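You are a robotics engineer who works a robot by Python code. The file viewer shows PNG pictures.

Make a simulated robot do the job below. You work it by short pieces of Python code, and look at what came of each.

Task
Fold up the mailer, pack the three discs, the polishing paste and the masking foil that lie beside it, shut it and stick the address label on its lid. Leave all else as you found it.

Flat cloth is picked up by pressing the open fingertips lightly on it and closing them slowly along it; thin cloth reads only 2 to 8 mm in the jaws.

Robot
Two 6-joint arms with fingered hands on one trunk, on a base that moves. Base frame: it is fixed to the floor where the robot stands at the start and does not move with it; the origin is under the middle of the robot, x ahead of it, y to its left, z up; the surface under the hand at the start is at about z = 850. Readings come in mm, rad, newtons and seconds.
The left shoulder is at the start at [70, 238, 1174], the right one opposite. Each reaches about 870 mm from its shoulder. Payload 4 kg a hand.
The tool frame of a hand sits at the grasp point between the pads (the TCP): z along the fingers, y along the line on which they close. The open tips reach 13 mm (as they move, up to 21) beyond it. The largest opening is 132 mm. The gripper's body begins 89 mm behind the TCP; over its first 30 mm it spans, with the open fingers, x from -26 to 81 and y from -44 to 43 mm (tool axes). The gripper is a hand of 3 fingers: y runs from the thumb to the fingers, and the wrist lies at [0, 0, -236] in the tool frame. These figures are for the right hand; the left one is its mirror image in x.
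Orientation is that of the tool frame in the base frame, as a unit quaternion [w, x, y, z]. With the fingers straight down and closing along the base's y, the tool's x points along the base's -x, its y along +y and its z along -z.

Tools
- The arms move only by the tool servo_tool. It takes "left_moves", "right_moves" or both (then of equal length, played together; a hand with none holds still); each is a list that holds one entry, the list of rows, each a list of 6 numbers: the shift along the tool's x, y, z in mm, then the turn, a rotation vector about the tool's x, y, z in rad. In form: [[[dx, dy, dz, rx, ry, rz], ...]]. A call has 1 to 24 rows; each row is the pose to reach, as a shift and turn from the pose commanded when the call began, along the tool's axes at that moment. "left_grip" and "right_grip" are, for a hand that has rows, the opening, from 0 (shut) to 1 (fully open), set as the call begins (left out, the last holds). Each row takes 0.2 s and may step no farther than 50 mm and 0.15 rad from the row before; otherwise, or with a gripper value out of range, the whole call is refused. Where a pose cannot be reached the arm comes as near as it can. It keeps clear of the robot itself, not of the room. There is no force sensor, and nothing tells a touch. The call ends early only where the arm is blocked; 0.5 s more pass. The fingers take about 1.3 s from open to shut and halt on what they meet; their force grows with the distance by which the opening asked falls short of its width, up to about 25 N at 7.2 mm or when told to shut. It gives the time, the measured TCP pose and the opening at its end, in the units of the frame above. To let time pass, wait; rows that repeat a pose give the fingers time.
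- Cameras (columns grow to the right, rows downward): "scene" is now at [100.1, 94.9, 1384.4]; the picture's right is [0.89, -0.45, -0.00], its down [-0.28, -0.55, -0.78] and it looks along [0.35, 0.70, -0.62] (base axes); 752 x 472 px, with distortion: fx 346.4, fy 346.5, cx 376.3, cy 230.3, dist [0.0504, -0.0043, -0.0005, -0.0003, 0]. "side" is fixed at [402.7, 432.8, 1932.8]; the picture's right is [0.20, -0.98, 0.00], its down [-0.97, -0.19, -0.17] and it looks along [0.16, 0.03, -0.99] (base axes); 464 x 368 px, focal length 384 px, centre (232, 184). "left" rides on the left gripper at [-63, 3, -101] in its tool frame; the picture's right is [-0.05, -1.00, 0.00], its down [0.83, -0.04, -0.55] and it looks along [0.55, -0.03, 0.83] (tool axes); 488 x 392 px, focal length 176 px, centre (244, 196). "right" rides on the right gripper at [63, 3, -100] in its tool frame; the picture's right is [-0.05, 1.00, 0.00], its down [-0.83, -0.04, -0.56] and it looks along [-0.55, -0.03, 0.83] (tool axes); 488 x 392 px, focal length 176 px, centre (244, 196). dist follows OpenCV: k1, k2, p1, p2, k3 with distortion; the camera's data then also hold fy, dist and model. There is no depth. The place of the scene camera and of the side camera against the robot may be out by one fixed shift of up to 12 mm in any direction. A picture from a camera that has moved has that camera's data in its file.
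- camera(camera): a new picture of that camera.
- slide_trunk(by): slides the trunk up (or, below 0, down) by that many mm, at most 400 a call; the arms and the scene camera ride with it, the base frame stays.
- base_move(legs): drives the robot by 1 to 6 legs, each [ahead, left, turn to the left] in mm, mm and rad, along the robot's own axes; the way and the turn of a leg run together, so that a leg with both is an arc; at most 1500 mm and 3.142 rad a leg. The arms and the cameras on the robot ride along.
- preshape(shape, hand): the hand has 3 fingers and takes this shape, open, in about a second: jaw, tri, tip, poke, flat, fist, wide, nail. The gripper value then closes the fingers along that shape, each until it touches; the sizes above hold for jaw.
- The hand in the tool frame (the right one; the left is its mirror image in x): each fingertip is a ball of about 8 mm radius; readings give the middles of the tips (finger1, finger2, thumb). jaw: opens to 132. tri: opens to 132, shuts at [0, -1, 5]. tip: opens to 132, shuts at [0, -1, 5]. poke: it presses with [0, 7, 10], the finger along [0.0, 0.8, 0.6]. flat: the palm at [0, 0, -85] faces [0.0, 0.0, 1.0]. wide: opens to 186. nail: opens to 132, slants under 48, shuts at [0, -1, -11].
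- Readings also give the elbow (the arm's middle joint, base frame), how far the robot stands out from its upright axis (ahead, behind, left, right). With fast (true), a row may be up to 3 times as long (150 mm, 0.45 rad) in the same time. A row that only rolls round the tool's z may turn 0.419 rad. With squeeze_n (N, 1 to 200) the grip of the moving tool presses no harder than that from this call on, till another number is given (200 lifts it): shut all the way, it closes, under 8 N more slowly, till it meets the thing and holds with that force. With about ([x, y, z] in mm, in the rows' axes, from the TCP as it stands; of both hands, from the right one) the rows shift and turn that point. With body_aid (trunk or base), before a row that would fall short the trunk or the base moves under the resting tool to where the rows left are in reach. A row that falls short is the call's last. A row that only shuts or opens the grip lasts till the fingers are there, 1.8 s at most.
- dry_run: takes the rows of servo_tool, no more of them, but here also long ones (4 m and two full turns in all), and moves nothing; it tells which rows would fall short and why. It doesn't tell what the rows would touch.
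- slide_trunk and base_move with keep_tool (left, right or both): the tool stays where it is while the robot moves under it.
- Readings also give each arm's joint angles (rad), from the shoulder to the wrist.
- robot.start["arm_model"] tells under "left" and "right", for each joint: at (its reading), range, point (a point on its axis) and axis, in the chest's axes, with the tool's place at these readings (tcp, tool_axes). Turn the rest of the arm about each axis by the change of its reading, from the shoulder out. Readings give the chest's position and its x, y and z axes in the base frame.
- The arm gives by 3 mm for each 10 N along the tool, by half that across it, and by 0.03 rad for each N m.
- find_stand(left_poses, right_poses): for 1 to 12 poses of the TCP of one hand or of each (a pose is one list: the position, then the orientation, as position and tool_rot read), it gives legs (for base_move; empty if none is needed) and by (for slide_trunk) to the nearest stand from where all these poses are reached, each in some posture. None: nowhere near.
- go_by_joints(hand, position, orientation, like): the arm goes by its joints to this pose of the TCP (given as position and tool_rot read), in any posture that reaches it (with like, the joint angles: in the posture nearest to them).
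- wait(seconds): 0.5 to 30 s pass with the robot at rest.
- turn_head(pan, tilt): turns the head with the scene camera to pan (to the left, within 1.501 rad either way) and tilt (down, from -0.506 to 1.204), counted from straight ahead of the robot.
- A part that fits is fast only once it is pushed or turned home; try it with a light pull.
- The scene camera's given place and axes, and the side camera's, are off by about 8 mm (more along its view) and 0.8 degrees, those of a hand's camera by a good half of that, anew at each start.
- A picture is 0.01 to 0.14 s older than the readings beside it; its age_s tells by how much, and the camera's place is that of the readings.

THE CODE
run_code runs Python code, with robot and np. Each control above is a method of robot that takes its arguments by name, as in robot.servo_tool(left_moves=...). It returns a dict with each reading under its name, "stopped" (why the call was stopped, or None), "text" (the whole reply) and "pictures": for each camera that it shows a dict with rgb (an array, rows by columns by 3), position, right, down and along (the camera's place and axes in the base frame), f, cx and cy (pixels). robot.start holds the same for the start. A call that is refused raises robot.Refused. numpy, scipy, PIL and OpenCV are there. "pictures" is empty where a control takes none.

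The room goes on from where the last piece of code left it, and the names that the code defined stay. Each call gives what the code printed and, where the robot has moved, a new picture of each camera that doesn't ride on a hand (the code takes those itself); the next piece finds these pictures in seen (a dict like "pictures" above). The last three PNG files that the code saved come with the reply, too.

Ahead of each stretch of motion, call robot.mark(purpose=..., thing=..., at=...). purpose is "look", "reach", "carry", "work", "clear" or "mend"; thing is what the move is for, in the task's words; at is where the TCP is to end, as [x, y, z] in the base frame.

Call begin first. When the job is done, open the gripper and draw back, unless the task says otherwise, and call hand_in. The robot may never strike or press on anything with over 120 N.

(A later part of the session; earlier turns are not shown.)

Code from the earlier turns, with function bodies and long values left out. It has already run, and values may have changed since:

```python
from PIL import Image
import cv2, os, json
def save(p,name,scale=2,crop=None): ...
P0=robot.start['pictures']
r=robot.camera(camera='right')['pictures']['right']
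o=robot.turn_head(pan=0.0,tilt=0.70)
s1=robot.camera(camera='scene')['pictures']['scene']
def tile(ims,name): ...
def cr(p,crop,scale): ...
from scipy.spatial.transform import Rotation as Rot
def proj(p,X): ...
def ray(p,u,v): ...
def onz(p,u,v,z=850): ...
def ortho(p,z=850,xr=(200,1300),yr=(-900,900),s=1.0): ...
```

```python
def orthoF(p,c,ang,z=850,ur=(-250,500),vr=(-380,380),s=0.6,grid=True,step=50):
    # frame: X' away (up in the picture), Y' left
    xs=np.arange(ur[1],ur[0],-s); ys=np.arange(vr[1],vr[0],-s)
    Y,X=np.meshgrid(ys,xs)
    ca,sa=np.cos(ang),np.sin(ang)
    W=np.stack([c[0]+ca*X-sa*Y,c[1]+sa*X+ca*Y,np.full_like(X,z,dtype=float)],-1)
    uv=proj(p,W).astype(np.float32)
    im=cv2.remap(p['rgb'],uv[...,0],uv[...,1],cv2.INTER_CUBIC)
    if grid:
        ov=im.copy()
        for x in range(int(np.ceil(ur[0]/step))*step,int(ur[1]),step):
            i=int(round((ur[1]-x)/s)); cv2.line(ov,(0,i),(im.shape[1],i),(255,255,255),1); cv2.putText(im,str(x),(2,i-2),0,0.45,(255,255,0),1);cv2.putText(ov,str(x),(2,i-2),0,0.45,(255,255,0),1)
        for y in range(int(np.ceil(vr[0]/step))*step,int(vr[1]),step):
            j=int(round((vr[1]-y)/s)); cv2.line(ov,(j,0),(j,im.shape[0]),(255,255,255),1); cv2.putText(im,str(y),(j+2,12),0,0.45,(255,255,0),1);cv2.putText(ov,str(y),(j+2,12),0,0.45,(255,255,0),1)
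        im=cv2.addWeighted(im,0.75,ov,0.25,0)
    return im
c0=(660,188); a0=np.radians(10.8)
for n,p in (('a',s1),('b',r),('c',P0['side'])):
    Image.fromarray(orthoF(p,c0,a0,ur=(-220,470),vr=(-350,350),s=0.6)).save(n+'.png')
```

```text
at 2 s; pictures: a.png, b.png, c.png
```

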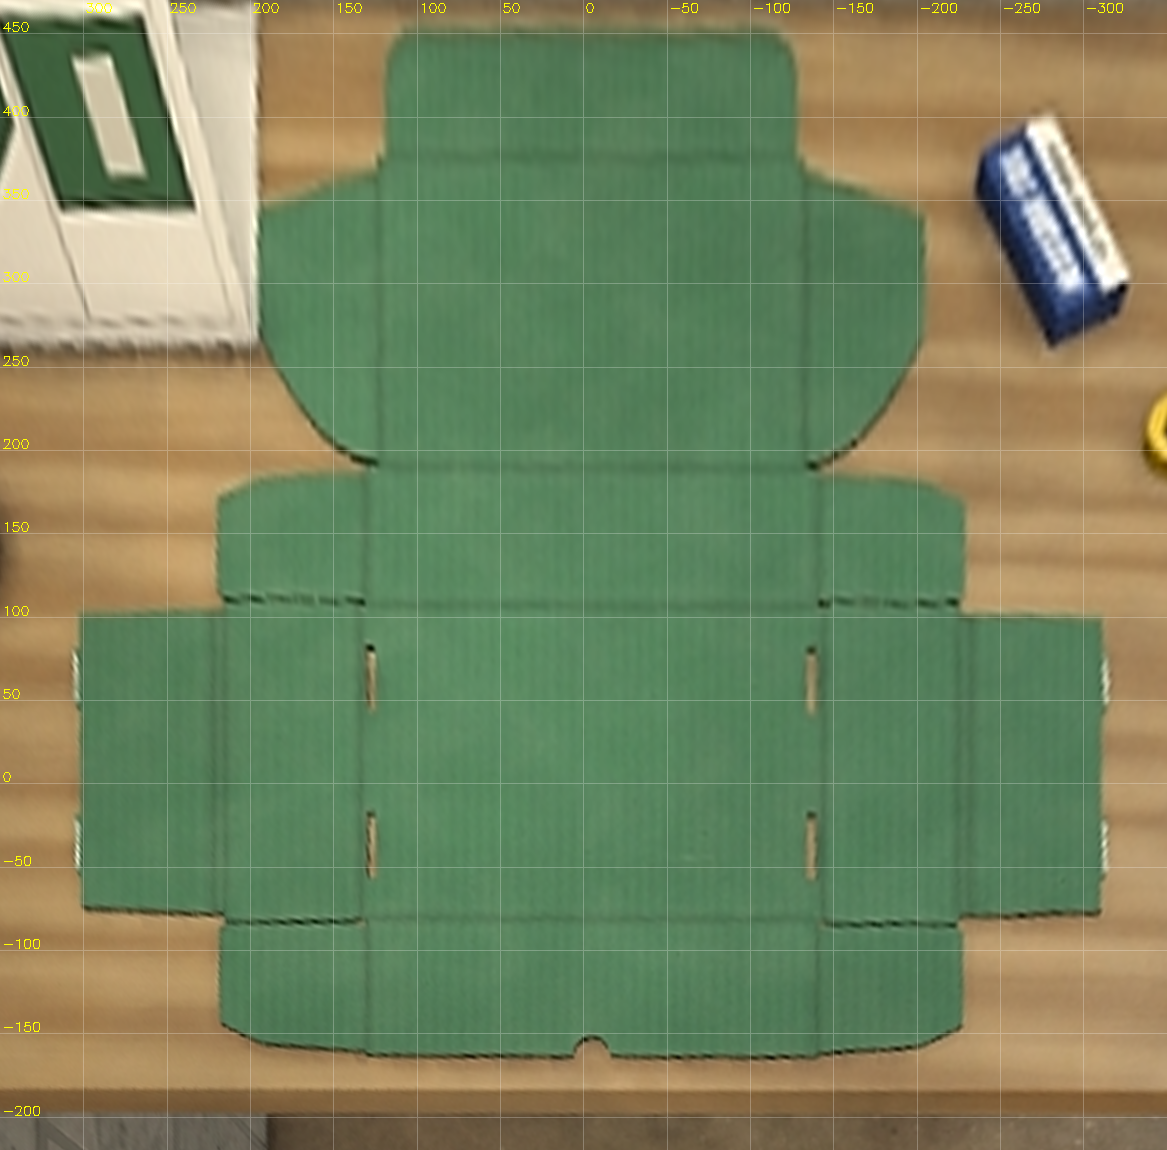

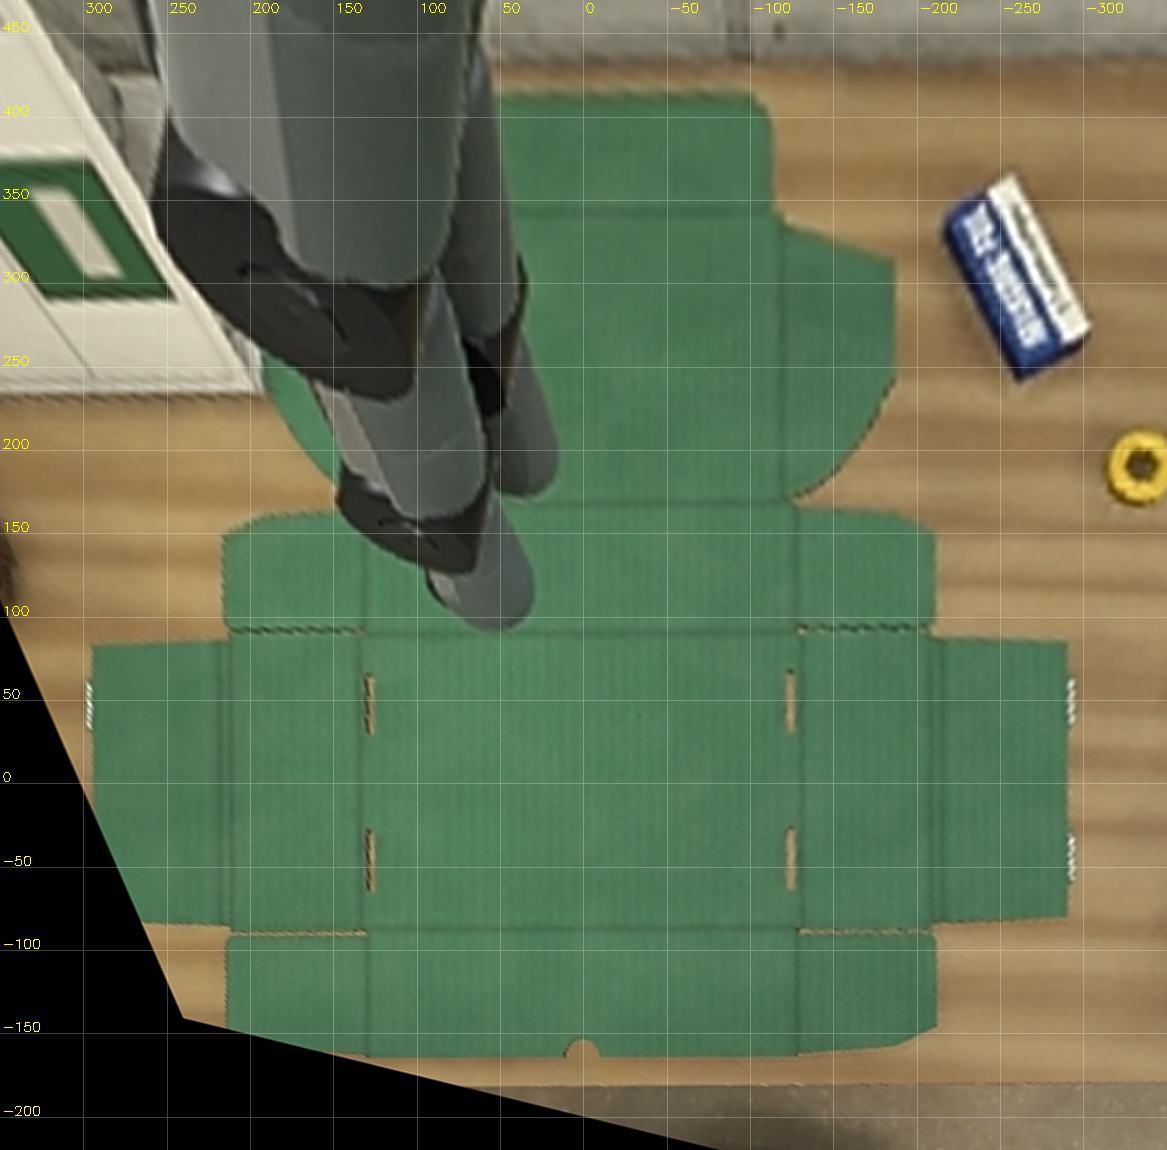

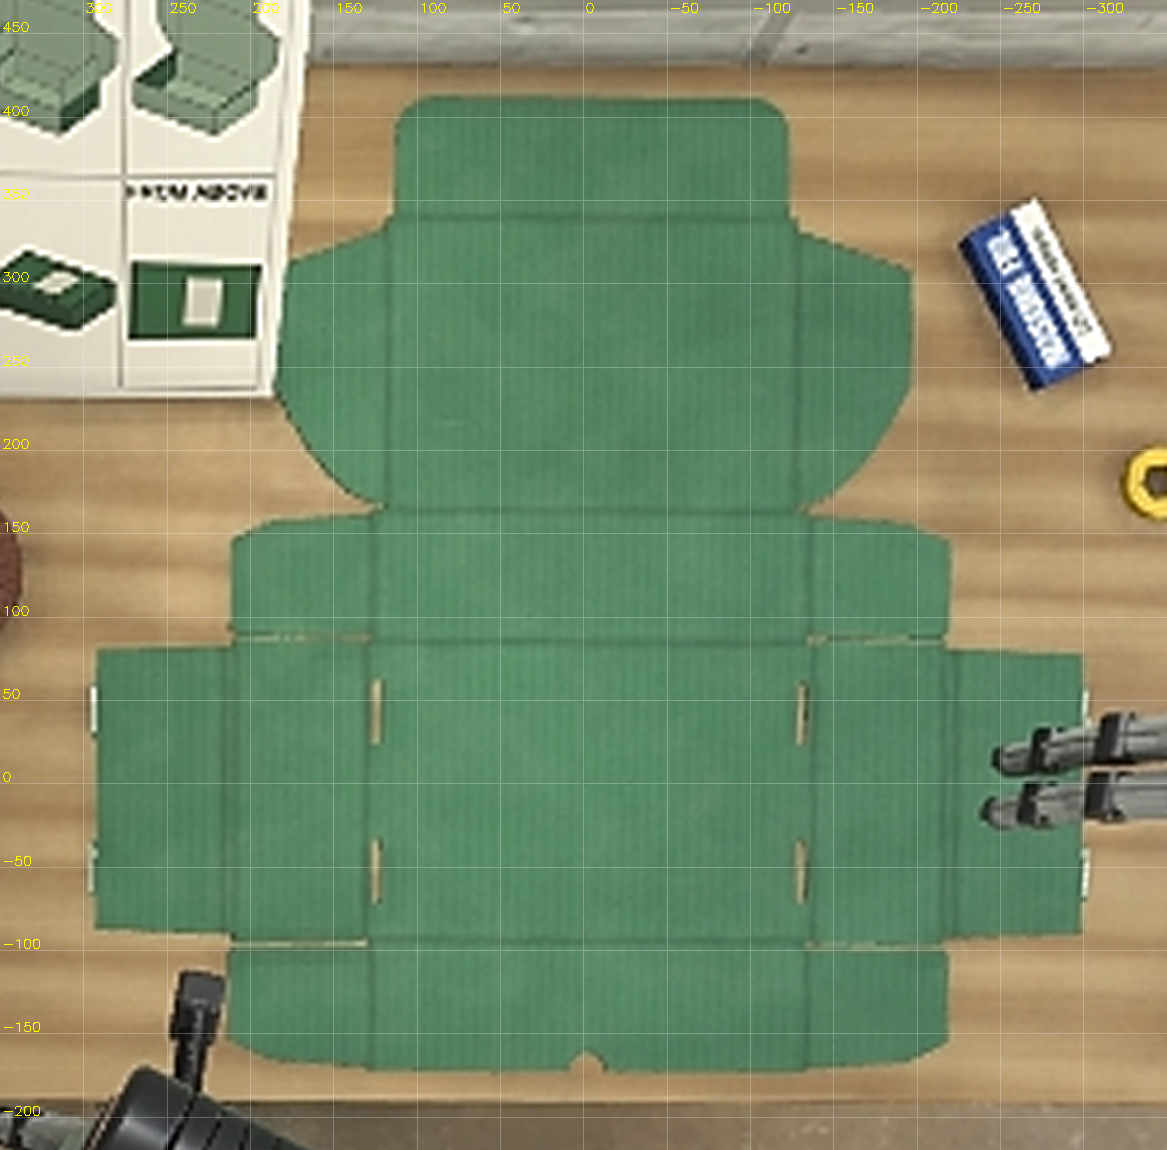

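```python
AM=robot.start['arm_model']
def rotm(ax,a):
    ax=np.asarray(ax,float); ax=ax/np.linalg.norm(ax)
    K=np.array([[0,-ax[2],ax[1]],[ax[2],0,-ax[0]],[-ax[1],ax[0],0]])
    return np.eye(3)+np.sin(a)*K+(1-np.cos(a))*K@K
JI=[0,1,3,4,5,6]
def fk(h,q,full=False):
    m=AM[h]; R=np.eye(3); t=np.zeros(3); pts=[];axs=[]
    for i in range(7):
        p=np.array(m['point'][i]); a=np.array(m['axis'][i])
        pts.append(R@p+t); axs.append(R@a)
        if i==2: continue
        Ri=rotm(a,q[i]-m['at'][i]); ti=p-Ri@p
        t=R@ti+t; R=R@Ri
    tcp=R@np.array(m['tcp'])+t; Rt=R@np.array(m['tool_axes']).T
    return (tcp,Rt,pts,axs) if full else (tcp,Rt)
for h in('left','right'):
    tcp,Rt,pts,axs=fk(h,np.zeros(7),True)
    print(h,tcp.round(1),Rt.round(2).tolist()); print(np.round(pts,1).tolist()); print(np.round(axs,3).tolist())
def ik(h,p,R,q0,it=60):
    q=np.array(q0,float); rg=np.array(AM[h]['range'])
    for k in range(it):
        tcp,Rt,pts,axs=fk(h,q,True)
        e=np.r_[p-tcp,200*Rot.from_matrix(R@Rt.T).as_rotvec()]
        if np.linalg.norm(e)<0.3: break
        J=np.array([np.r_[np.cross(axs[i],tcp-pts[i]),200*axs[i]] for i in JI]).T
        dq=np.linalg.solve(J.T@J+100*np.eye(6),J.T@e)
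        n=np.abs(dq).max()
        if n>0.4: dq*=0.4/n
        q[JI]+=dq; q=np.clip(q,rg[:,0],rg[:,1])
    return q,np.linalg.norm(e)
save(s1,'a.png',8,(310,0,460,155))
```

```text
left [  69.4  237.2 -871.3] [[-0.0, 1.0, 0.0], [1.0, 0.0, 0.0], [0.0, 0.0, -1.0]]
[[67.0, 166.1, 0.9], [67.0, 235.9, 1.0], [67.3, 236.0, -95.2], [97.7, 236.4, -319.5], [68.1, 236.5, -420.5], [68.6, 236.9, -635.0], [68.8, 237.0, -690.0]]
[[0.0, -1.0, -0.002], [1.0, 0.0, 0.003], [0.0, 0.0, 0.0], [-0.0, -1.0, -0.002], [-0.003, -0.002, 1.0], [0.0, -1.0, -0.002], [-0.003, -0.002, 1.0]]
right [  69.1 -238.1 -872. ] [[-0.0, 1.0, 0.0], [1.0, 0.0, 0.0], [0.0, 0.0, -1.0]]
[[67.0, -169.6, 0.4], [67.0, -239.4, 0.3], [67.2, -239.3, -95.8], [97.7, -238.9, -320.1], [68.0, -238.8, -421.2], [68.6, -238.5, -635.7], [68.7, -238.4, -690.7]]
[[0.0, -1.0, -0.002], [-1.0, -0.0, -0.003], [0.0, 0.0, 0.0], [0.0, -1.0, -0.001], [0.003, 0.001, -1.0], [0.0, -1.0, -0.001], [0.003, 0.002, -1.0]]
at 2 s; pictures: a.png
```

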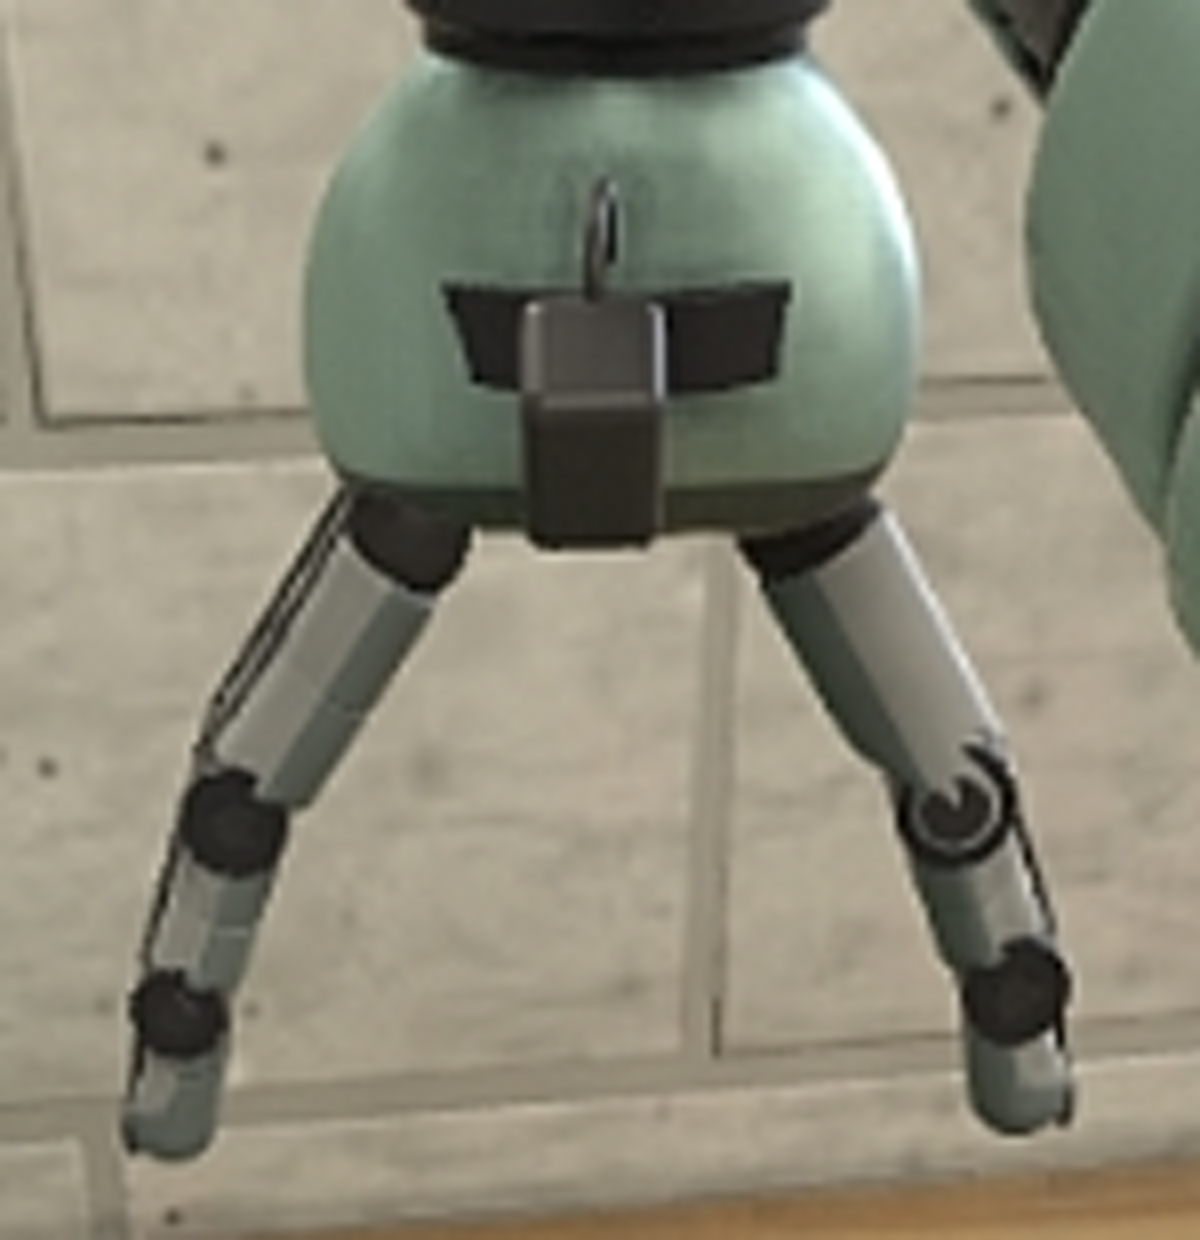

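```python
TA=np.radians(10.8); TZ=850.0
RT=rotm([0,0,1],TA); OT=np.array([660.6,190.2,0])+RT@np.array([-184.,0,0]); OT[2]=TZ
def W(p): return OT+RT@np.asarray(p,float)
def Tp(p): return RT.T@(np.asarray(p,float)-OT)
def q2R(q): return Rot.from_quat([q[1],q[2],q[3],q[0]]).as_matrix()
def R2q(R):
    x,y,z,w=Rot.from_matrix(R).as_quat(); return [float(w),float(x),float(y),float(z)]
def unit(v): v=np.asarray(v,float); return v/np.linalg.norm(v)
def ori(z,y):
    z=unit(z); y=np.asarray(y,float); y=unit(y-z*(y@z)); return np.stack([np.cross(y,z),y,z],1)
def dirv(az,dn):
    az,dn=np.radians([az,dn]); return np.array([np.cos(dn)*np.cos(az),np.cos(dn)*np.sin(az),-np.sin(dn)])
ST={}; CMD={}
def upd(o):
    for k,v in o.items():
        if k not in('pictures',): ST[k]=v
def meas(h): return Tp(ST[h+'_position']), RT.T@q2R(ST[h+'_tool_rot'])
def sync(*hs):
    for h in hs or ('left','right'): CMD[h]=meas(h)
upd(o); sync()
def chestT(stand=None):
    if stand is None:
        return Tp(ST['chest position']), RT.T@np.array(ST['chest axes']).T
    return np.array([stand[0],stand[1],stand[2]-TZ]), rotm([0,0,1],np.radians(stand[3]) if len(stand)>3 else 0)
def ikT(h,p,R,stand=None,q0=None):
    c,Rc=chestT(stand)
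    return ik(h,Rc.T@(np.asarray(p,float)-c),Rc.T@R,ST[h+'_joint angles'] if q0 is None else q0)
def iks(h,p,R,stand=None):
    out=[]
    for q5,q6 in((0,-1.3),(2.5,1.3),(-2.5,1.3),(1.3,1),(-1.3,1),(1.3,-1),(-1.3,-1)):
        for q7 in(-2,0,2):
            q,e=ikT(h,p,R,stand,[0.4,0,0,1.3,q5,q6,q7])
            if e<1.5 and not any(np.abs(q-u).max()<0.1 for u in out): out.append(q)
    return [u.round(2).tolist() for u in out]
print(chestT(), meas('left')[0], meas('right')[0])
# finger joints from the scene picture (thumb lies in the tool's x=0 plane)
pr,Rr=np.array(ST['right_position']),q2R(ST['right_tool_rot'])
for nm,(u,v) in dict(base=(810,535),mid=(952,818),dist=(1015,992),tip=(1016,1088),palmR=(920,370),palmlow=(880,490),neck=(815,40)).items():
    d=ray(s1,310+u/8-0.5,v/8-0.5); n=Rr[:,0]; t=((pr-s1['position'])@n)/(d@n)
    print(nm,(Rr.T@(s1['position']+t*d-pr)).round(1))
stand=(-400,0,1350)
for X in(185,35):
  for y in((1,0,0),(-1,0,0)):
    print('L hold',X,y,iks('left',(X,40,8),ori(dirv(-90,65),y),stand))
for y in((0,0,1),(0,0,-1)):
    print('R front',y,iks('right',(-110,-70,-15),ori(dirv(50,25),y),stand))
    print('R back',y,iks('right',(165,-125,12),ori(dirv(90,25),y),stand))
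```

```text
(array([-498.02695134,  -63.22070578,  323.        ]), array([[ 9.82287251e-01,  1.87381315e-01,  2.83501882e-03],
       [-1.87381315e-01,  9.82287251e-01,  9.86239458e-04],
       [-2.60000000e-03, -1.50000000e-03,  1.00000000e+00]])) [-47.90876675 265.76275869 282.3       ] [ 111.85309815 -174.87859947  303.3       ]
base [   0.   -44.9 -100. ]
mid [ -0.  -71.5 -56.4]
dist [ -0.  -85.4 -26.5]
tip [ -0.  -87.6  -8.9]
palmR [  -0.   -59.9 -122.8]
palmlow [  -0.   -55.2 -106.4]
neck [  -0.   -41.2 -163.7]
L hold 185 (1, 0, 0) [[0.61, -0.18, 0.0, 0.92, 0.29, -1.5, 0.09]]
L hold 185 (-1, 0, 0) [[0.61, -0.18, 0.0, 0.92, -2.85, 1.5, 0.09]]
L hold 35 (1, 0, 0) [[0.07, -0.31, 0.0, 1.67, 0.13, -1.73, 0.04]]
L hold 35 (-1, 0, 0) []
R front (0, 0, 1) [[-0.73, -0.02, 0.0, 1.88, 1.34, -0.79, -1.74], [-0.73, -0.02, 0.0, 1.88, -1.8, 0.79, 1.4]]
R back (0, 0, 1) [[0.81, 0.16, 0.0, 0.19, 1.23, -1.48, -2.15], [0.81, 0.16, 0.0, 0.19, -1.91, 1.48, 0.99]]
R front (0, 0, -1) [[-0.73, -0.02, 0.0, 1.88, 1.34, -0.79, 1.4], [-0.73, -0.02, 0.0, 1.88, -1.8, 0.79, -1.74]]
R back (0, 0, -1) [[0.81, 0.16, 0.0, 0.19, 1.23, -1.48, 0.99], [0.81, 0.16, 0.0, 0.19, -1.91, 1.48, -2.15]]
at 2 s; pictures: none, as the robot has not moved
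```

```python
from scipy.spatial.transform import Slerp
def holdR(az,dn,ysign,half=66):
    # orientation with thumb and the lower finger level
    z=dirv(az,dn); y=ysign*np.array([-np.sin(np.radians(az)),np.cos(np.radians(az)),0]); R=ori(z,y)
    for k in range(3):
        f=min((R@np.array([s*12,half,5]))[2] for s in(-1,1)); t=(R@np.array([0,-half-1,4]))[2]
        R=rotm(np.cross(R[:,1],[0,0,1]),(t-f)/(2*half))@R
    return R,-(R@np.array([0,-half-1,4]))[2]+8
stand=(-360,0,1300)
RL,hz=holdR(-90,58,1); print(RL.round(3),hz)
for X in(185,35): print('L',iks('left',(X,45,hz+2),RL,stand))
pL=np.array([170,75,110.]); qL=iks('left',pL,RL,stand); print(qL)
RR=ori(dirv(35,5),(0,0,-1)); pR=np.array([-150,-100,-30.]); qR=iks('right',pR,RR,stand); print(qR)
print(iks('right',(-105,-70,-20),RR,stand), iks('right',(-40,-70,60),ori(dirv(35,30),(0,0,-1)),stand))
print(iks('right',(175,-130,40),ori(dirv(90,15),(0,0,-1)),stand), iks('right',(115,-130,45),ori(dirv(85,30),(1,0,0.3)),stand))
def ride(p,R,stand):
    # pose to take now so that it rides to (p,R) at the stand
    c,Rc=chestT(); c2,R2=chestT(stand)
    Rn=rotm([0,0,1],np.arctan2(Rc[1,0],Rc[0,0]))
    return c+Rn@R2.T@(p-c2), Rn@R2.T@R
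def gbj(h,p,R,like):
    o=robot.go_by_joints(hand=h,position=W(p).tolist(),orientation=R2q(RT@R),like=list(like)); upd(o); sync(h); print(h,o['stopped'],meas(h)[0].round(1),ST[h+'_joint angles']); return o
```

```text
[[ 0.029  0.999  0.046]
 [ 0.848  0.    -0.53 ]
 [-0.529  0.054 -0.847]] 15.012540572212497
L [[0.41, -0.16, 0.0, 1.39, 0.41, -1.71, 0.12]]
L [[-0.07, -0.3, 0.0, 1.98, 0.27, -1.86, 0.04]]
[[0.44, -0.11, 0.0, 1.65, 0.5, -1.97, 0.26], [0.44, -0.11, 0.0, 1.65, -2.64, 1.97, -2.88]]
[[-0.96, -0.01, 0.0, 1.71, 2.31, -0.9, 0.53], [-0.96, -0.01, 0.0, 1.71, -0.83, 0.9, -2.61]]
[[-0.89, -0.12, 0.0, 1.76, 2.12, -0.84, 0.66], [-0.89, -0.12, 0.0, 1.76, -1.02, 0.84, -2.48]] []
[[0.46, 0.23, 0.0, 0.92, 1.49, -1.66, 1.37], [0.46, 0.23, 0.0, 0.93, -1.65, 1.66, -1.77]] [[0.14, 0.27, 0.0, 1.56, 1.31, -1.57, -0.14], [0.14, 0.27, 0.0, 1.56, -1.83, 1.57, 3.0]]
at 2 s; pictures: none, as the robot has not moved
```

```python
stand=(-360,0,1330)
pL=np.array([170,70,110.]); qL=iks('left',pL,RL,stand); print(qL)
RR=ori(dirv(42,5),(0,0,-1)); pR=np.array([-145,-105,-30.]); qR=iks('right',pR,RR,stand); print(qR)
print(iks('right',(-40,-70,60),ori(dirv(60,25),(0,0,-1)),stand), iks('right',(175,-130,30),ori(dirv(90,15),(0,0,-1)),stand))
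robot.mark(purpose="reach",thing="mailer",at=W(pL).tolist())
o=robot.slide_trunk(by=157); upd(o); sync(); print(o['stopped'],ST['chest position'])
p,R=ride(pL,RL,stand); print(p)
o=gbj('left',p,R,qL[0]); print(o['text'])
```

```text
[[0.41, -0.12, 0.0, 1.61, 0.47, -1.9, 0.21], [0.41, -0.12, 0.0, 1.6, -2.67, 1.9, -2.93]]
[[-0.84, 0.07, 0.0, 1.58, 2.27, -0.97, 0.58], [-0.84, 0.07, 0.0, 1.58, -0.87, 0.97, -2.57]]
[[-0.64, 0.1, 0.0, 2.16, 1.17, -1.03, 1.78], [-0.64, 0.1, 0.0, 2.16, -1.97, 1.03, -1.36]] [[0.54, 0.21, 0.0, 0.67, 1.45, -1.64, 1.19], [0.54, 0.21, 0.0, 0.67, -1.69, 1.64, -1.95]]
None [4.0, 2.9, 1331.0]
[ 37.66260586 -91.49982008 111.        ]
left None [ 37.  -92.  110.3] [0.405, -0.119, 0.0, 1.625, 0.476, -1.909, 0.215]
t: 11.6
left_position: [533.4, 72.3, 960.3]
left_tool_rot: [0.214, 0.685, 0.673, -0.176]
left_width: 131.8
left_shape: jaw
left_fingertips: [[-12.3, 74.2, 4.8], [12.5, 74.5, 4.4], [-0.3, -75.5, 4.0]]
left_joint angles: [0.405, -0.119, 0.0, 1.625, 0.476, -1.909, 0.215]
left_elbow: [224.4, 198.9, 1053.1]
right_position: [623.4, 5.6, 1309.5]
right_tool_rot: [-0.001, 0.0, 1.0, -0.001]
right_width: 131.9
right_shape: jaw
right_fingertips: [[12.4, 74.2, 5.0], [-11.5, 74.0, 5.6], [0.2, -74.8, 4.2]]
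right_joint angles: [1.899, -0.391, 0.0, 0.091, 0.133, -1.963, -1.148]
right_elbow: [342.2, -118.0, 1454.1]
trunk travel left (down, up): [-776.0, 164.0]
robot x, y, heading: [-2.5, 0.5, -0.007]
stands out: [673.0, 235.0, 299.0, 309.0]
chest position: [4.5, 0.7, 1329.8]
chest axes: [[1.0, 0.0, -0.0032], [0.0, 1.0, -0.0006], [0.0032, 0.0006, 1.0]]
head pan, tilt: [0.002, 0.702]
at 12 s; pictures: scene, side
```

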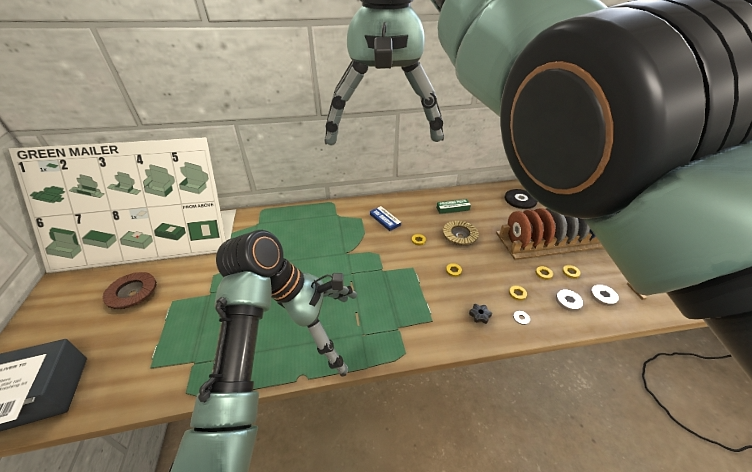

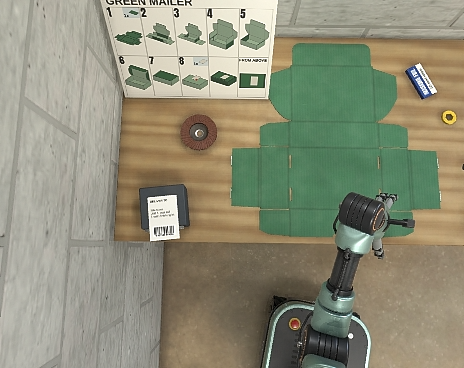

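```python
VIEWS=[]
def cam(n,keep=True):
    o=robot.camera(camera=n); p=o['pictures'][n]; p['name']=n
    if n in('left','right'): p['tool']=(np.array(ST[n+'_position']),q2R(ST[n+'_tool_rot']))
    VIEWS.append(p); return p
for n in('left','right'): P0[n]['name']=n; P0[n]['tool']=(np.array(robot.start[n+'_position']),q2R(robot.start[n+'_tool_rot']))
l2=cam('left'); r2=cam('right'); s2=cam('scene'); d2=cam('side')
save(l2,'a.png',2); save(r2,'b.png',2); save(s2,'c.png',5,(360,170,660,340))
```

```text
at 12 s; pictures: a.png, b.png, c.png
```

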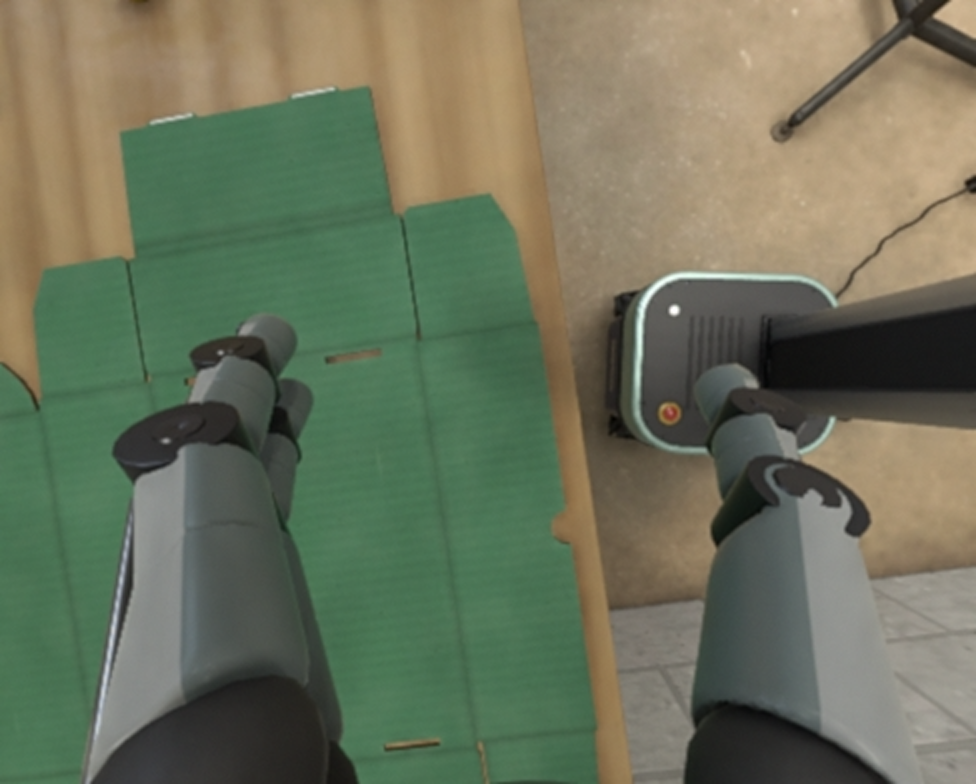

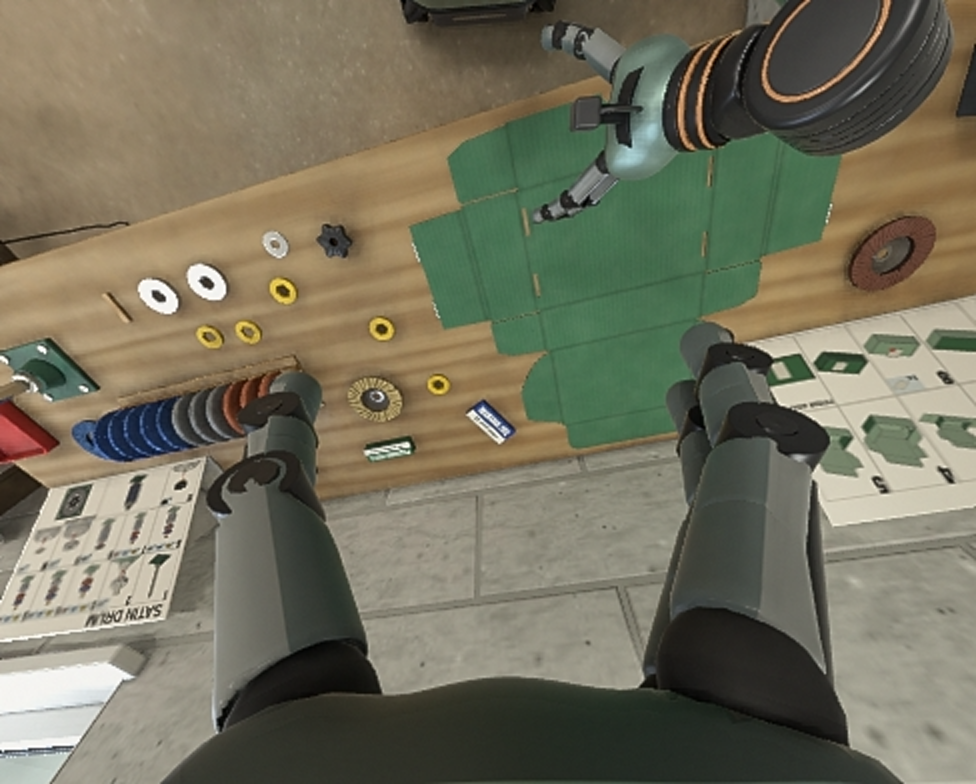

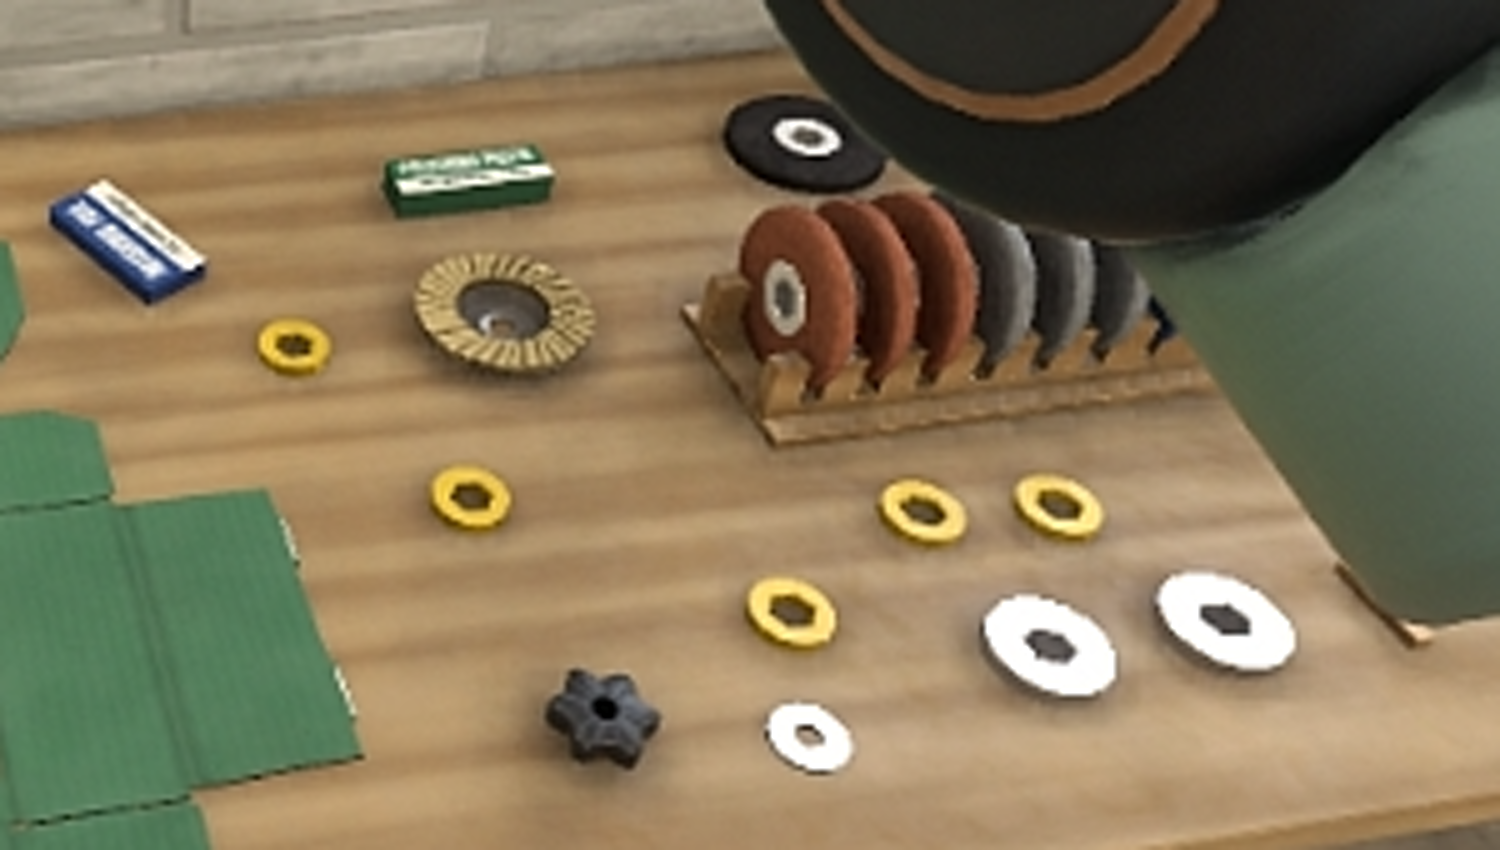

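```python
def fkT(h,q,stand=None,full=False):
    c,Rc=chestT(stand); tcp,R,pts,axs=fk(h,np.array(q),True)
    return (c+Rc@tcp,Rc@R,[c+Rc@p for p in pts]) if full else (c+Rc@tcp,Rc@R)
q0=np.array(ST['right_joint angles']); q1=np.array(qR[0])
for s in np.linspace(0,1,9):
    p,R,pts=fkT('right',q0+(q1-q0)*s,full=True); print(p.round(0),pts[5].round(0),pts[3].round(0))
p,R=ride(pR,RR,stand); print(p)
```

```text
[ 109. -175.  461.] [ 109. -175.  697.] [-186. -242.  604.]
[ 133. -132.  340.] [ 152. -220.  559.] [-158. -265.  506.]
[128. -99. 236.] [ 151. -260.  408.] [-165. -281.  400.]
[100. -84. 148.] [ 106. -292.  260.] [-208. -291.  301.]
[ 51. -88.  74.] [  20. -315.  131.] [-283. -295.  222.]
[ -19. -107.   16.] [ -99. -329.   33.] [-382. -295.  172.]
[-107. -137.  -22.] [-236. -335.  -23.] [-492. -293.  159.]
[-205. -172.  -37.] [-377. -334.  -36.] [-600. -291.  184.]
[-306. -207.  -30.] [-507. -329.   -9.] [-694. -292.  245.]
[-304.47070344 -206.62969748  -30.2       ]
at 12 s; pictures: none, as the robot has not moved
```

```python
RRw=ori(dirv(55,18),(0,0,-1)); pRw=np.array([-120,-125,70.]); qRw=iks('right',pRw,RRw,stand); print(qRw)
q1=np.array(qRw[0]); mn=1e9
for s in np.linspace(0,1,21):
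    p,R,pts=fkT('right',q0+(q1-q0)*s,full=True)
    for t in([0,75,5],[0,-75,5],[81,0,-100],[0,0,-236]):
        x=p+R@np.array(t)
        if x[0]>-60: mn=min(mn,x[2])
    if round(s*20)%4==0: print(p.round(0),pts[5].round(0))
print('lowest over table',mn)
if mn>60:
    robot.mark(purpose="reach",thing="mailer's front wall",at=W(pRw).tolist())
    p,R=ride(pRw,RRw,stand); gbj('right',p,R,q1)
    def drive(stand,**kw):
        x,y,hd=ST['robot x, y, heading']; c,Rc=chestT()
        hd=np.arctan2(Rc[1,0],Rc[0,0]); turn=(np.radians(stand[3]) if len(stand)>3 else 0)-hd
        d=rotm([0,0,1],-hd)@np.array([stand[0]-c[0],stand[1]-c[1],0])
        if abs(turn)>1e-3:
            A=np.array([[np.sin(turn),-(1-np.cos(turn))],[1-np.cos(turn),np.sin(turn)]])/turn
            d[:2]=np.linalg.solve(A,d[:2])
        o=robot.base_move(legs=[[float(d[0]),float(d[1]),float(turn)]],**kw); upd(o); sync()
        c,Rc=chestT(); print(o['stopped'],c.round(1),np.degrees(np.arctan2(Rc[1,0],Rc[0,0])).round(2)); return o
    o=drive(stand); print(meas('left')[0],meas('right')[0])
    o=robot.turn_head(pan=0.0,tilt=1.08); upd(o)
    l3=cam('left'); s3=cam('scene'); r3=cam('right'); save(l3,'a.png',2); save(s3,'b.png',2); save(r3,'c.png',2)
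```

```text
[[-0.99, 0.44, 0.0, 2.18, 1.85, -0.65, 1.3], [-0.99, 0.44, 0.0, 2.18, -1.3, 0.65, -1.84]]
[ 109. -175.  461.] [ 109. -175.  697.]
[ 177. -173.  283.] [ 155. -293.  485.]
[ 149. -215.  118.] [  76. -384.  266.]
[  27. -261.   10.] [ -96. -429.  122.]
[-139. -267.   -4.] [-289. -426.   86.]
[-284. -231.   70.] [-446. -387.  143.]
lowest over table -42.712622974722755
at 12 s; pictures: none, as the robot has not moved
```

```python
def rotang(A,B): return np.linalg.norm(Rot.from_matrix(A.T@B).as_rotvec())
def lerp(a,b,s,piv=np.zeros(3)):
    R=a[1]@Rot.from_rotvec(s*Rot.from_matrix(a[1].T@b[1]).as_rotvec()).as_matrix()
    p=(a[0]+a[1]@piv)*(1-s)+(b[0]+b[1]@piv)*s-R@piv
    return p,R
def path(starts,ways,v=35,w=0.12,ease=True,piv=np.zeros(3)):
    # ways: dict hand-> list of poses (equal lengths or resampled by own arc length); returns dict of rows
    dense={};cum={}
    for h,ws in ways.items():
        P=[starts[h]]+[(np.asarray(p,float),R) for p,R in ws]; D=[P[0]]
        for a,b in zip(P[:-1],P[1:]):
            D+= [lerp(a,b,s,np.asarray(piv,float)) for s in np.linspace(0,1,13)[1:]]
        dense[h]=D
        cum[h]=np.array([max(np.linalg.norm(b[0]-a[0])/v,rotang(a[1],b[1])/w,1e-6) for a,b in zip(D[:-1],D[1:])])
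    if len(set(len(c) for c in cum.values()))==1:
        m=np.max(list(cum.values()),0); cum={h:m for h in cum}
    cum={h:np.r_[0,np.cumsum(c)] for h,c in cum.items()}
    L=max(c[-1] for c in cum.values())
    n=max(1,int(np.ceil(L+(1 if ease and L>2 else 0))))
    wts=np.ones(n)
    if ease and L>2: wts[0]=wts[-1]=0.5
    S=np.cumsum(wts)/wts.sum(); out={}
    for h in ways:
        rows=[]
        for s in S:
            x=s*cum[h][-1]; i=min(np.searchsorted(cum[h],x,'right')-1,len(cum[h])-2)
            rows.append(lerp(dense[h][i],dense[h][i+1],(x-cum[h][i])/(cum[h][i+1]-cum[h][i])))
        out[h]=rows
    return out
def check(rows,stand=None,q0=None,verbose=False):
    ok=True; res={}
    for h,rs in rows.items():
        q=np.array(ST[h+'_joint angles'] if not q0 else q0[h]); rg=np.array(AM[h]['range']); worst=0; mg=9; jump=0; qs=[]
        for p,R in rs:
            q2,e=ikT(h,p,R,stand,q); jump=max(jump,np.abs(q2-q).max()); q=q2; worst=max(worst,e); qs.append(q)
            mg=min(mg,np.minimum(q-rg[:,0],rg[:,1]-q)[JI].min())
            if verbose: print(h,p.round(0),q.round(2),round(e,1))
        print(f' check {h}: n={len(rs)} err={worst:.1f} margin={mg:.2f} jump={jump:.2f} end={q.round(2).tolist()}')
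        ok&=worst<3; res[h]=qs
    return ok
def play(rows,grips={},quiet=False,**kw):
    n=len(next(iter(rows.values()))); k=int(np.ceil(n/24)); idx=np.array_split(np.arange(n),k)
    for ci,ii in enumerate(idx):
        args=dict(kw)
        for h,rs in rows.items():
            p0,R0=CMD[h]
            args[h+'_moves']=[[np.r_[R0.T@(rs[i][0]-p0),Rot.from_matrix(R0.T@rs[i][1]).as_rotvec()].round(5).tolist() for i in ii]]
            if h in grips and ci==0: args[h+'_grip']=float(np.clip(grips[h]/132,0,1))
        o=robot.servo_tool(**args); upd(o)
        for h,rs in rows.items(): CMD[h]=rs[ii[-1]]
        if o['stopped']:
            print('STOPPED',o['stopped']); print(o['text']); sync(*rows.keys()); return o
    if not quiet: rep(*rows.keys())
    return o
def rep(*hs):
    for h in hs or ('left','right'):
        p,R=meas(h); print(f" {h}: t={ST['t']} at {p.round(1)} dev {(p-CMD[h][0]).round(1)} rot {np.degrees(Rot.from_matrix(R@CMD[h][1].T).as_rotvec()).round(1)} w={ST[h+'_width']}")
def go(left=None,right=None,lg=None,rg=None,v=35,w=0.12,dry=False,ease=True,piv=np.zeros(3),hold=0,**kw):
    ways={h:x for h,x in(('left',left),('right',right)) if x is not None}
    rows=path(CMD,ways,v,w,ease,piv)
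    for h in rows: rows[h]+= [rows[h][-1]]*hold
    ok=check(rows)
    if dry: return rows
    if not ok: raise RuntimeError('model says not reachable')
    return play(rows,{h:g for h,g in(('left',lg),('right',rg)) if g is not None},**kw)
sync()
p,R=ride(pRw,RRw,stand)
rows=path(CMD,{'right':[(p,R)]},45,0.14,piv=np.array([0,0,-236.])); check(rows,verbose=True)
```

```text
right [ 107. -184.  446.] [ 2.97 -0.4   0.    0.03  2.86 -2.01 -3.  ] 988.8
right [  96. -203.  418.] [ 2.97 -0.4   0.    0.03  2.86 -2.01 -3.  ] 1009.9
right [  86. -219.  392.] [ 2.97 -0.4   0.    0.03  2.86 -2.01 -3.  ] 1030.7
right [  75. -233.  368.] [ 2.97 -0.4   0.    0.03  2.86 -2.01 -3.  ] 1051.8
right [  65. -245.  345.] [ 2.97 -0.4   0.    0.03  2.86 -2.01 -3.  ] 1072.3
right [  54. -255.  324.] [ 2.97 -0.4   0.    0.03  2.86 -2.01 -3.  ] 1091.6
right [  42. -262.  303.] [ 2.97 -0.4   0.    0.03  2.86 -2.01 -3.  ] 1110.4
right [  28. -267.  284.] [ 2.97 -0.01  0.    0.03  1.59 -1.97 -3.  ] 956.3
right [  13. -270.  266.] [ 2.97  0.19  0.    0.03  1.75 -1.92 -3.  ] 1023.9
right [  -3. -271.  248.] [ 2.97  0.45  0.    0.03  2.15 -1.82 -3.  ] 1151.9
right [ -23. -270.  231.] [ 2.97  0.26  0.    0.03 -2.86 -1.39 -2.81] 1306.0
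right [ -44. -267.  214.] [ 2.97 -0.4   0.    0.03 -0.65 -1.33  3.  ] 971.7
right [ -67. -264.  197.] [ 2.97 -0.35  0.    0.03  0.57  2.01  3.  ] 1093.1
right [ -94. -259.  179.] [ 2.97 -0.4   0.    0.03  2.85 -2.01 -0.03] 1053.3
right [-123. -254.  162.] [ 2.97 -0.16  0.    0.03  1.66 -1.91 -3.  ] 939.4
right [-154. -248.  143.] [ 2.97 -0.03  0.    0.03  1.6  -1.78 -3.  ] 980.3
right [-189. -243.  123.] [ 2.97  0.21  0.    0.03  1.52 -1.58 -3.  ] 1056.4
right [-225. -238.  103.] [ 2.97  0.75  0.    0.03  0.8  -1.42 -3.  ] 1077.3
right [-264. -233.   81.] [ 2.97  1.28  0.    0.03 -2.86 -2.01 -0.53] 986.4
right [-284. -231.   70.] [ 2.97  0.76  0.    0.03 -2.86 -2.01  1.9 ] 1179.6
 check right: n=20 err=1306.0 margin=0.00 jump=5.81 end=[2.97, 0.76, 0.0, 0.03, -2.86, -2.01, 1.9]
at 12 s; pictures: none, as the robot has not moved
```

```python
def dry(rows):
    args={}
    for h,rs in rows.items():
        p0,R0=CMD[h]
        args[h+'_moves']=[[np.r_[R0.T@(p-p0),Rot.from_matrix(R0.T@R).as_rotvec()].round(5).tolist() for p,R in rs[:24]]]
    return robot.dry_run(**args)['text']
print(dry(rows))
check(rows,q0={'right':[1.7,-0.39,0,0.4,0.13,-1.96,-1.15]},verbose=True)
```

```text
right hand would fall short: row 1, 2, 3, 4, 5, 6, 7, 8, 9, 10, 11, 12, 13, 14, 15, 16, 17, 18, 19, 20 (row 1: joint 2, 3 at its end (1 is at the shoulder); short by 16.0 mm and 0.07 rad; another posture of the arm reaches the last pose; with body_aid the robot looks for a place from which the rows are in reach)
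right fingertips at the last pose, as now bent (base frame): [[241.0, -147.0, 847.0], [222.0, -133.0, 847.0], [257.0, -103.0, 989.0]]
right [ 107. -184.  446.] [ 1.6  -0.4   0.    0.63 -0.02 -2.01 -1.23] 58.0
right [  96. -203.  418.] [ 1.36 -0.4   0.    1.03 -0.24 -2.01 -1.47] 93.9
right [  86. -219.  392.] [ 1.18 -0.4   0.    1.3  -0.42 -2.01 -1.73] 105.7
right [  75. -233.  368.] [ 1.01 -0.4   0.    1.51 -0.56 -2.01 -1.98] 108.8
right [  65. -245.  345.] [ 0.86 -0.4   0.    1.69 -0.65 -2.01 -2.19] 110.5
right [  54. -255.  324.] [ 0.72 -0.4   0.    1.85 -0.69 -2.01 -2.38] 115.9
right [  42. -262.  303.] [ 0.58 -0.4   0.    1.99 -0.69 -1.95 -2.57] 125.6
right [  28. -267.  284.] [ 0.45 -0.4   0.    2.12 -0.66 -1.86 -2.75] 135.9
right [  13. -270.  266.] [ 0.32 -0.4   0.    2.23 -0.57 -1.76 -2.92] 134.8
right [  -3. -271.  248.] [ 0.17 -0.4   0.    2.32 -0.42 -1.67 -3.  ] 113.7
right [ -23. -270.  231.] [ 0.01 -0.4   0.    2.39 -0.23 -1.57 -3.  ] 81.1
right [ -44. -267.  214.] [-0.14 -0.4   0.    2.44 -0.02 -1.49 -3.  ] 51.8
right [ -67. -264.  197.] [-0.27 -0.4   0.    2.47  0.19 -1.39 -3.  ] 63.8
right [ -94. -259.  179.] [-0.41 -0.23  0.    2.49  0.41 -1.24 -3.  ] 76.7
right [-123. -254.  162.] [-0.55 -0.04  0.    2.48  0.61 -1.05 -3.  ] 95.3
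right [-154. -248.  143.] [-0.68  0.13  0.    2.45  0.82 -0.84 -3.  ] 130.1
right [-189. -243.  123.] [-0.8   0.27  0.    2.4   1.07 -0.68 -3.  ] 187.5
right [-225. -238.  103.] [-0.89  0.36  0.    2.33  1.38 -0.6  -3.  ] 267.3
right [-264. -233.   81.] [-0.97  0.42  0.    2.24  1.7  -0.61 -3.  ] 354.2
right [-284. -231.   70.] [-0.99  0.43  0.    2.19  1.82 -0.64 -3.  ] 392.0
 check right: n=20 err=392.0 margin=0.00 jump=0.40 end=[-0.99, 0.43, 0.0, 2.19, 1.82, -0.64, -3.0]
at 12 s; pictures: scene, side
```

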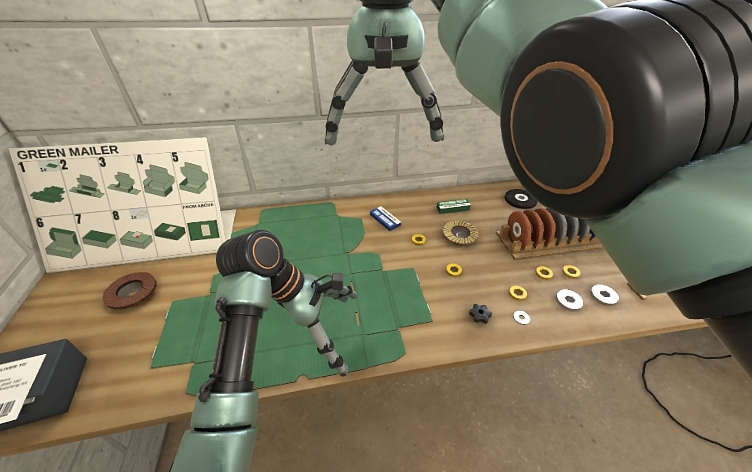

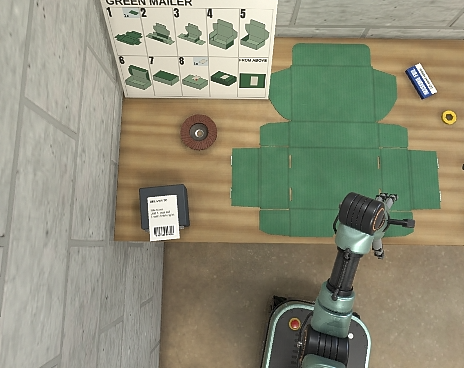

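```python
def jpath_clear(h,q0,q1):
    mn=1e9; ml=1e9
    for s in np.linspace(0,1,31):
        p,R=fkT(h,q0+(q1-q0)*s)
        for t in([0,75,5],[0,-75,5],[81,0,-100],[0,0,-236]):
            x=p+R@np.array(t)
            if x[0]>-60: mn=min(mn,x[2])
            ml=min(ml,np.linalg.norm(x-meas('left')[0]),np.linalg.norm(x-(meas('left')[0]+meas('left')[1]@np.array([-70,0,-100]))))
    return round(mn),round(ml)
for pp,az,dn in(((-60,-160,170),60,20),((-40,-170,200),60,15),((-60,-170,150),65,25),((-80,-170,200),60,10)):
    Rw=ori(dirv(az,dn),(0,0,-1)); qs=iks('right',pp,Rw,stand)
    print(pp,qs[:1],[jpath_clear('right',q0,np.array(q)) for q in qs[:1]])
```

```text
(-60, -160, 170) [] []
(-40, -170, 200) [] []
(-60, -170, 150) [] []
(-80, -170, 200) [] []
at 12 s; pictures: none, as the robot has not moved
```

```python
for pp,az,dn in(((0,-230,200),70,25),((20,-200,180),70,25),((-20,-220,150),75,25),((0,-200,130),65,25),((-20,-250,180),70,15)):
    Rw=ori(dirv(az,dn),(0,0,-1)); qs=iks('right',pp,Rw,stand)
    print(pp,qs[:1],[jpath_clear('right',q0,np.array(q)) for q in qs[:1]])
```

```text
(0, -230, 200) [] []
(20, -200, 180) [[-0.54, 1.27, 0.0, 2.16, 2.24, -0.61, 1.7]] [(124, 242)]
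(-20, -220, 150) [[-0.82, 1.57, 0.0, 2.1, -0.23, 0.57, -2.16]] [(120, 243)]
(0, -200, 130) [[-0.64, 1.09, 0.0, 2.14, 2.07, -0.58, 1.68]] [(63, 227)]
(-20, -250, 180) [] []
at 12 s; pictures: none, as the robot has not moved
```

```python
for q1 in([-0.2,0.1,0,2.1,1.0,-1.2,1.5],[-0.3,0.15,0,2.2,1.2,-1.0,1.5],[-0.4,0.2,0,2.25,1.3,-0.9,1.5]):
    q1=np.array(q1); p,R=fkT('right',q1,stand); print(p.round(0),R[:,2].round(2),R[:,1].round(2),jpath_clear('right',q0,q1))
    rows=path({'right':(p,R)},{'right':[(np.array([-120,-115,60.]),ori(dirv(50,15),(0,0,-1))),(pR,RR)]},40,0.13); check(rows,stand,{'right':q1})
```

```text
[ 98. -79. 133.] [ 0.49  0.76 -0.43] [ 0.34 -0.62 -0.7 ] (76, 93)
 check right: n=10 err=0.2 margin=0.16 jump=0.25 end=[-0.84, 0.07, 0.0, 1.58, 2.27, -0.97, 0.58]
[ 86. -77. 188.] [ 0.58  0.79 -0.22] [ 0.37 -0.5  -0.78] (118, 101)
 check right: n=10 err=0.2 margin=0.16 jump=0.26 end=[-0.84, 0.07, 0.0, 1.58, 2.27, -0.97, 0.58]
[ 64. -82. 195.] [ 0.6   0.79 -0.17] [ 0.35 -0.44 -0.83] (114, 108)
 check right: n=10 err=0.2 margin=0.16 jump=0.25 end=[-0.84, 0.07, 0.0, 1.58, 2.27, -0.97, 0.58]
at 12 s; pictures: none, as the robot has not moved
```

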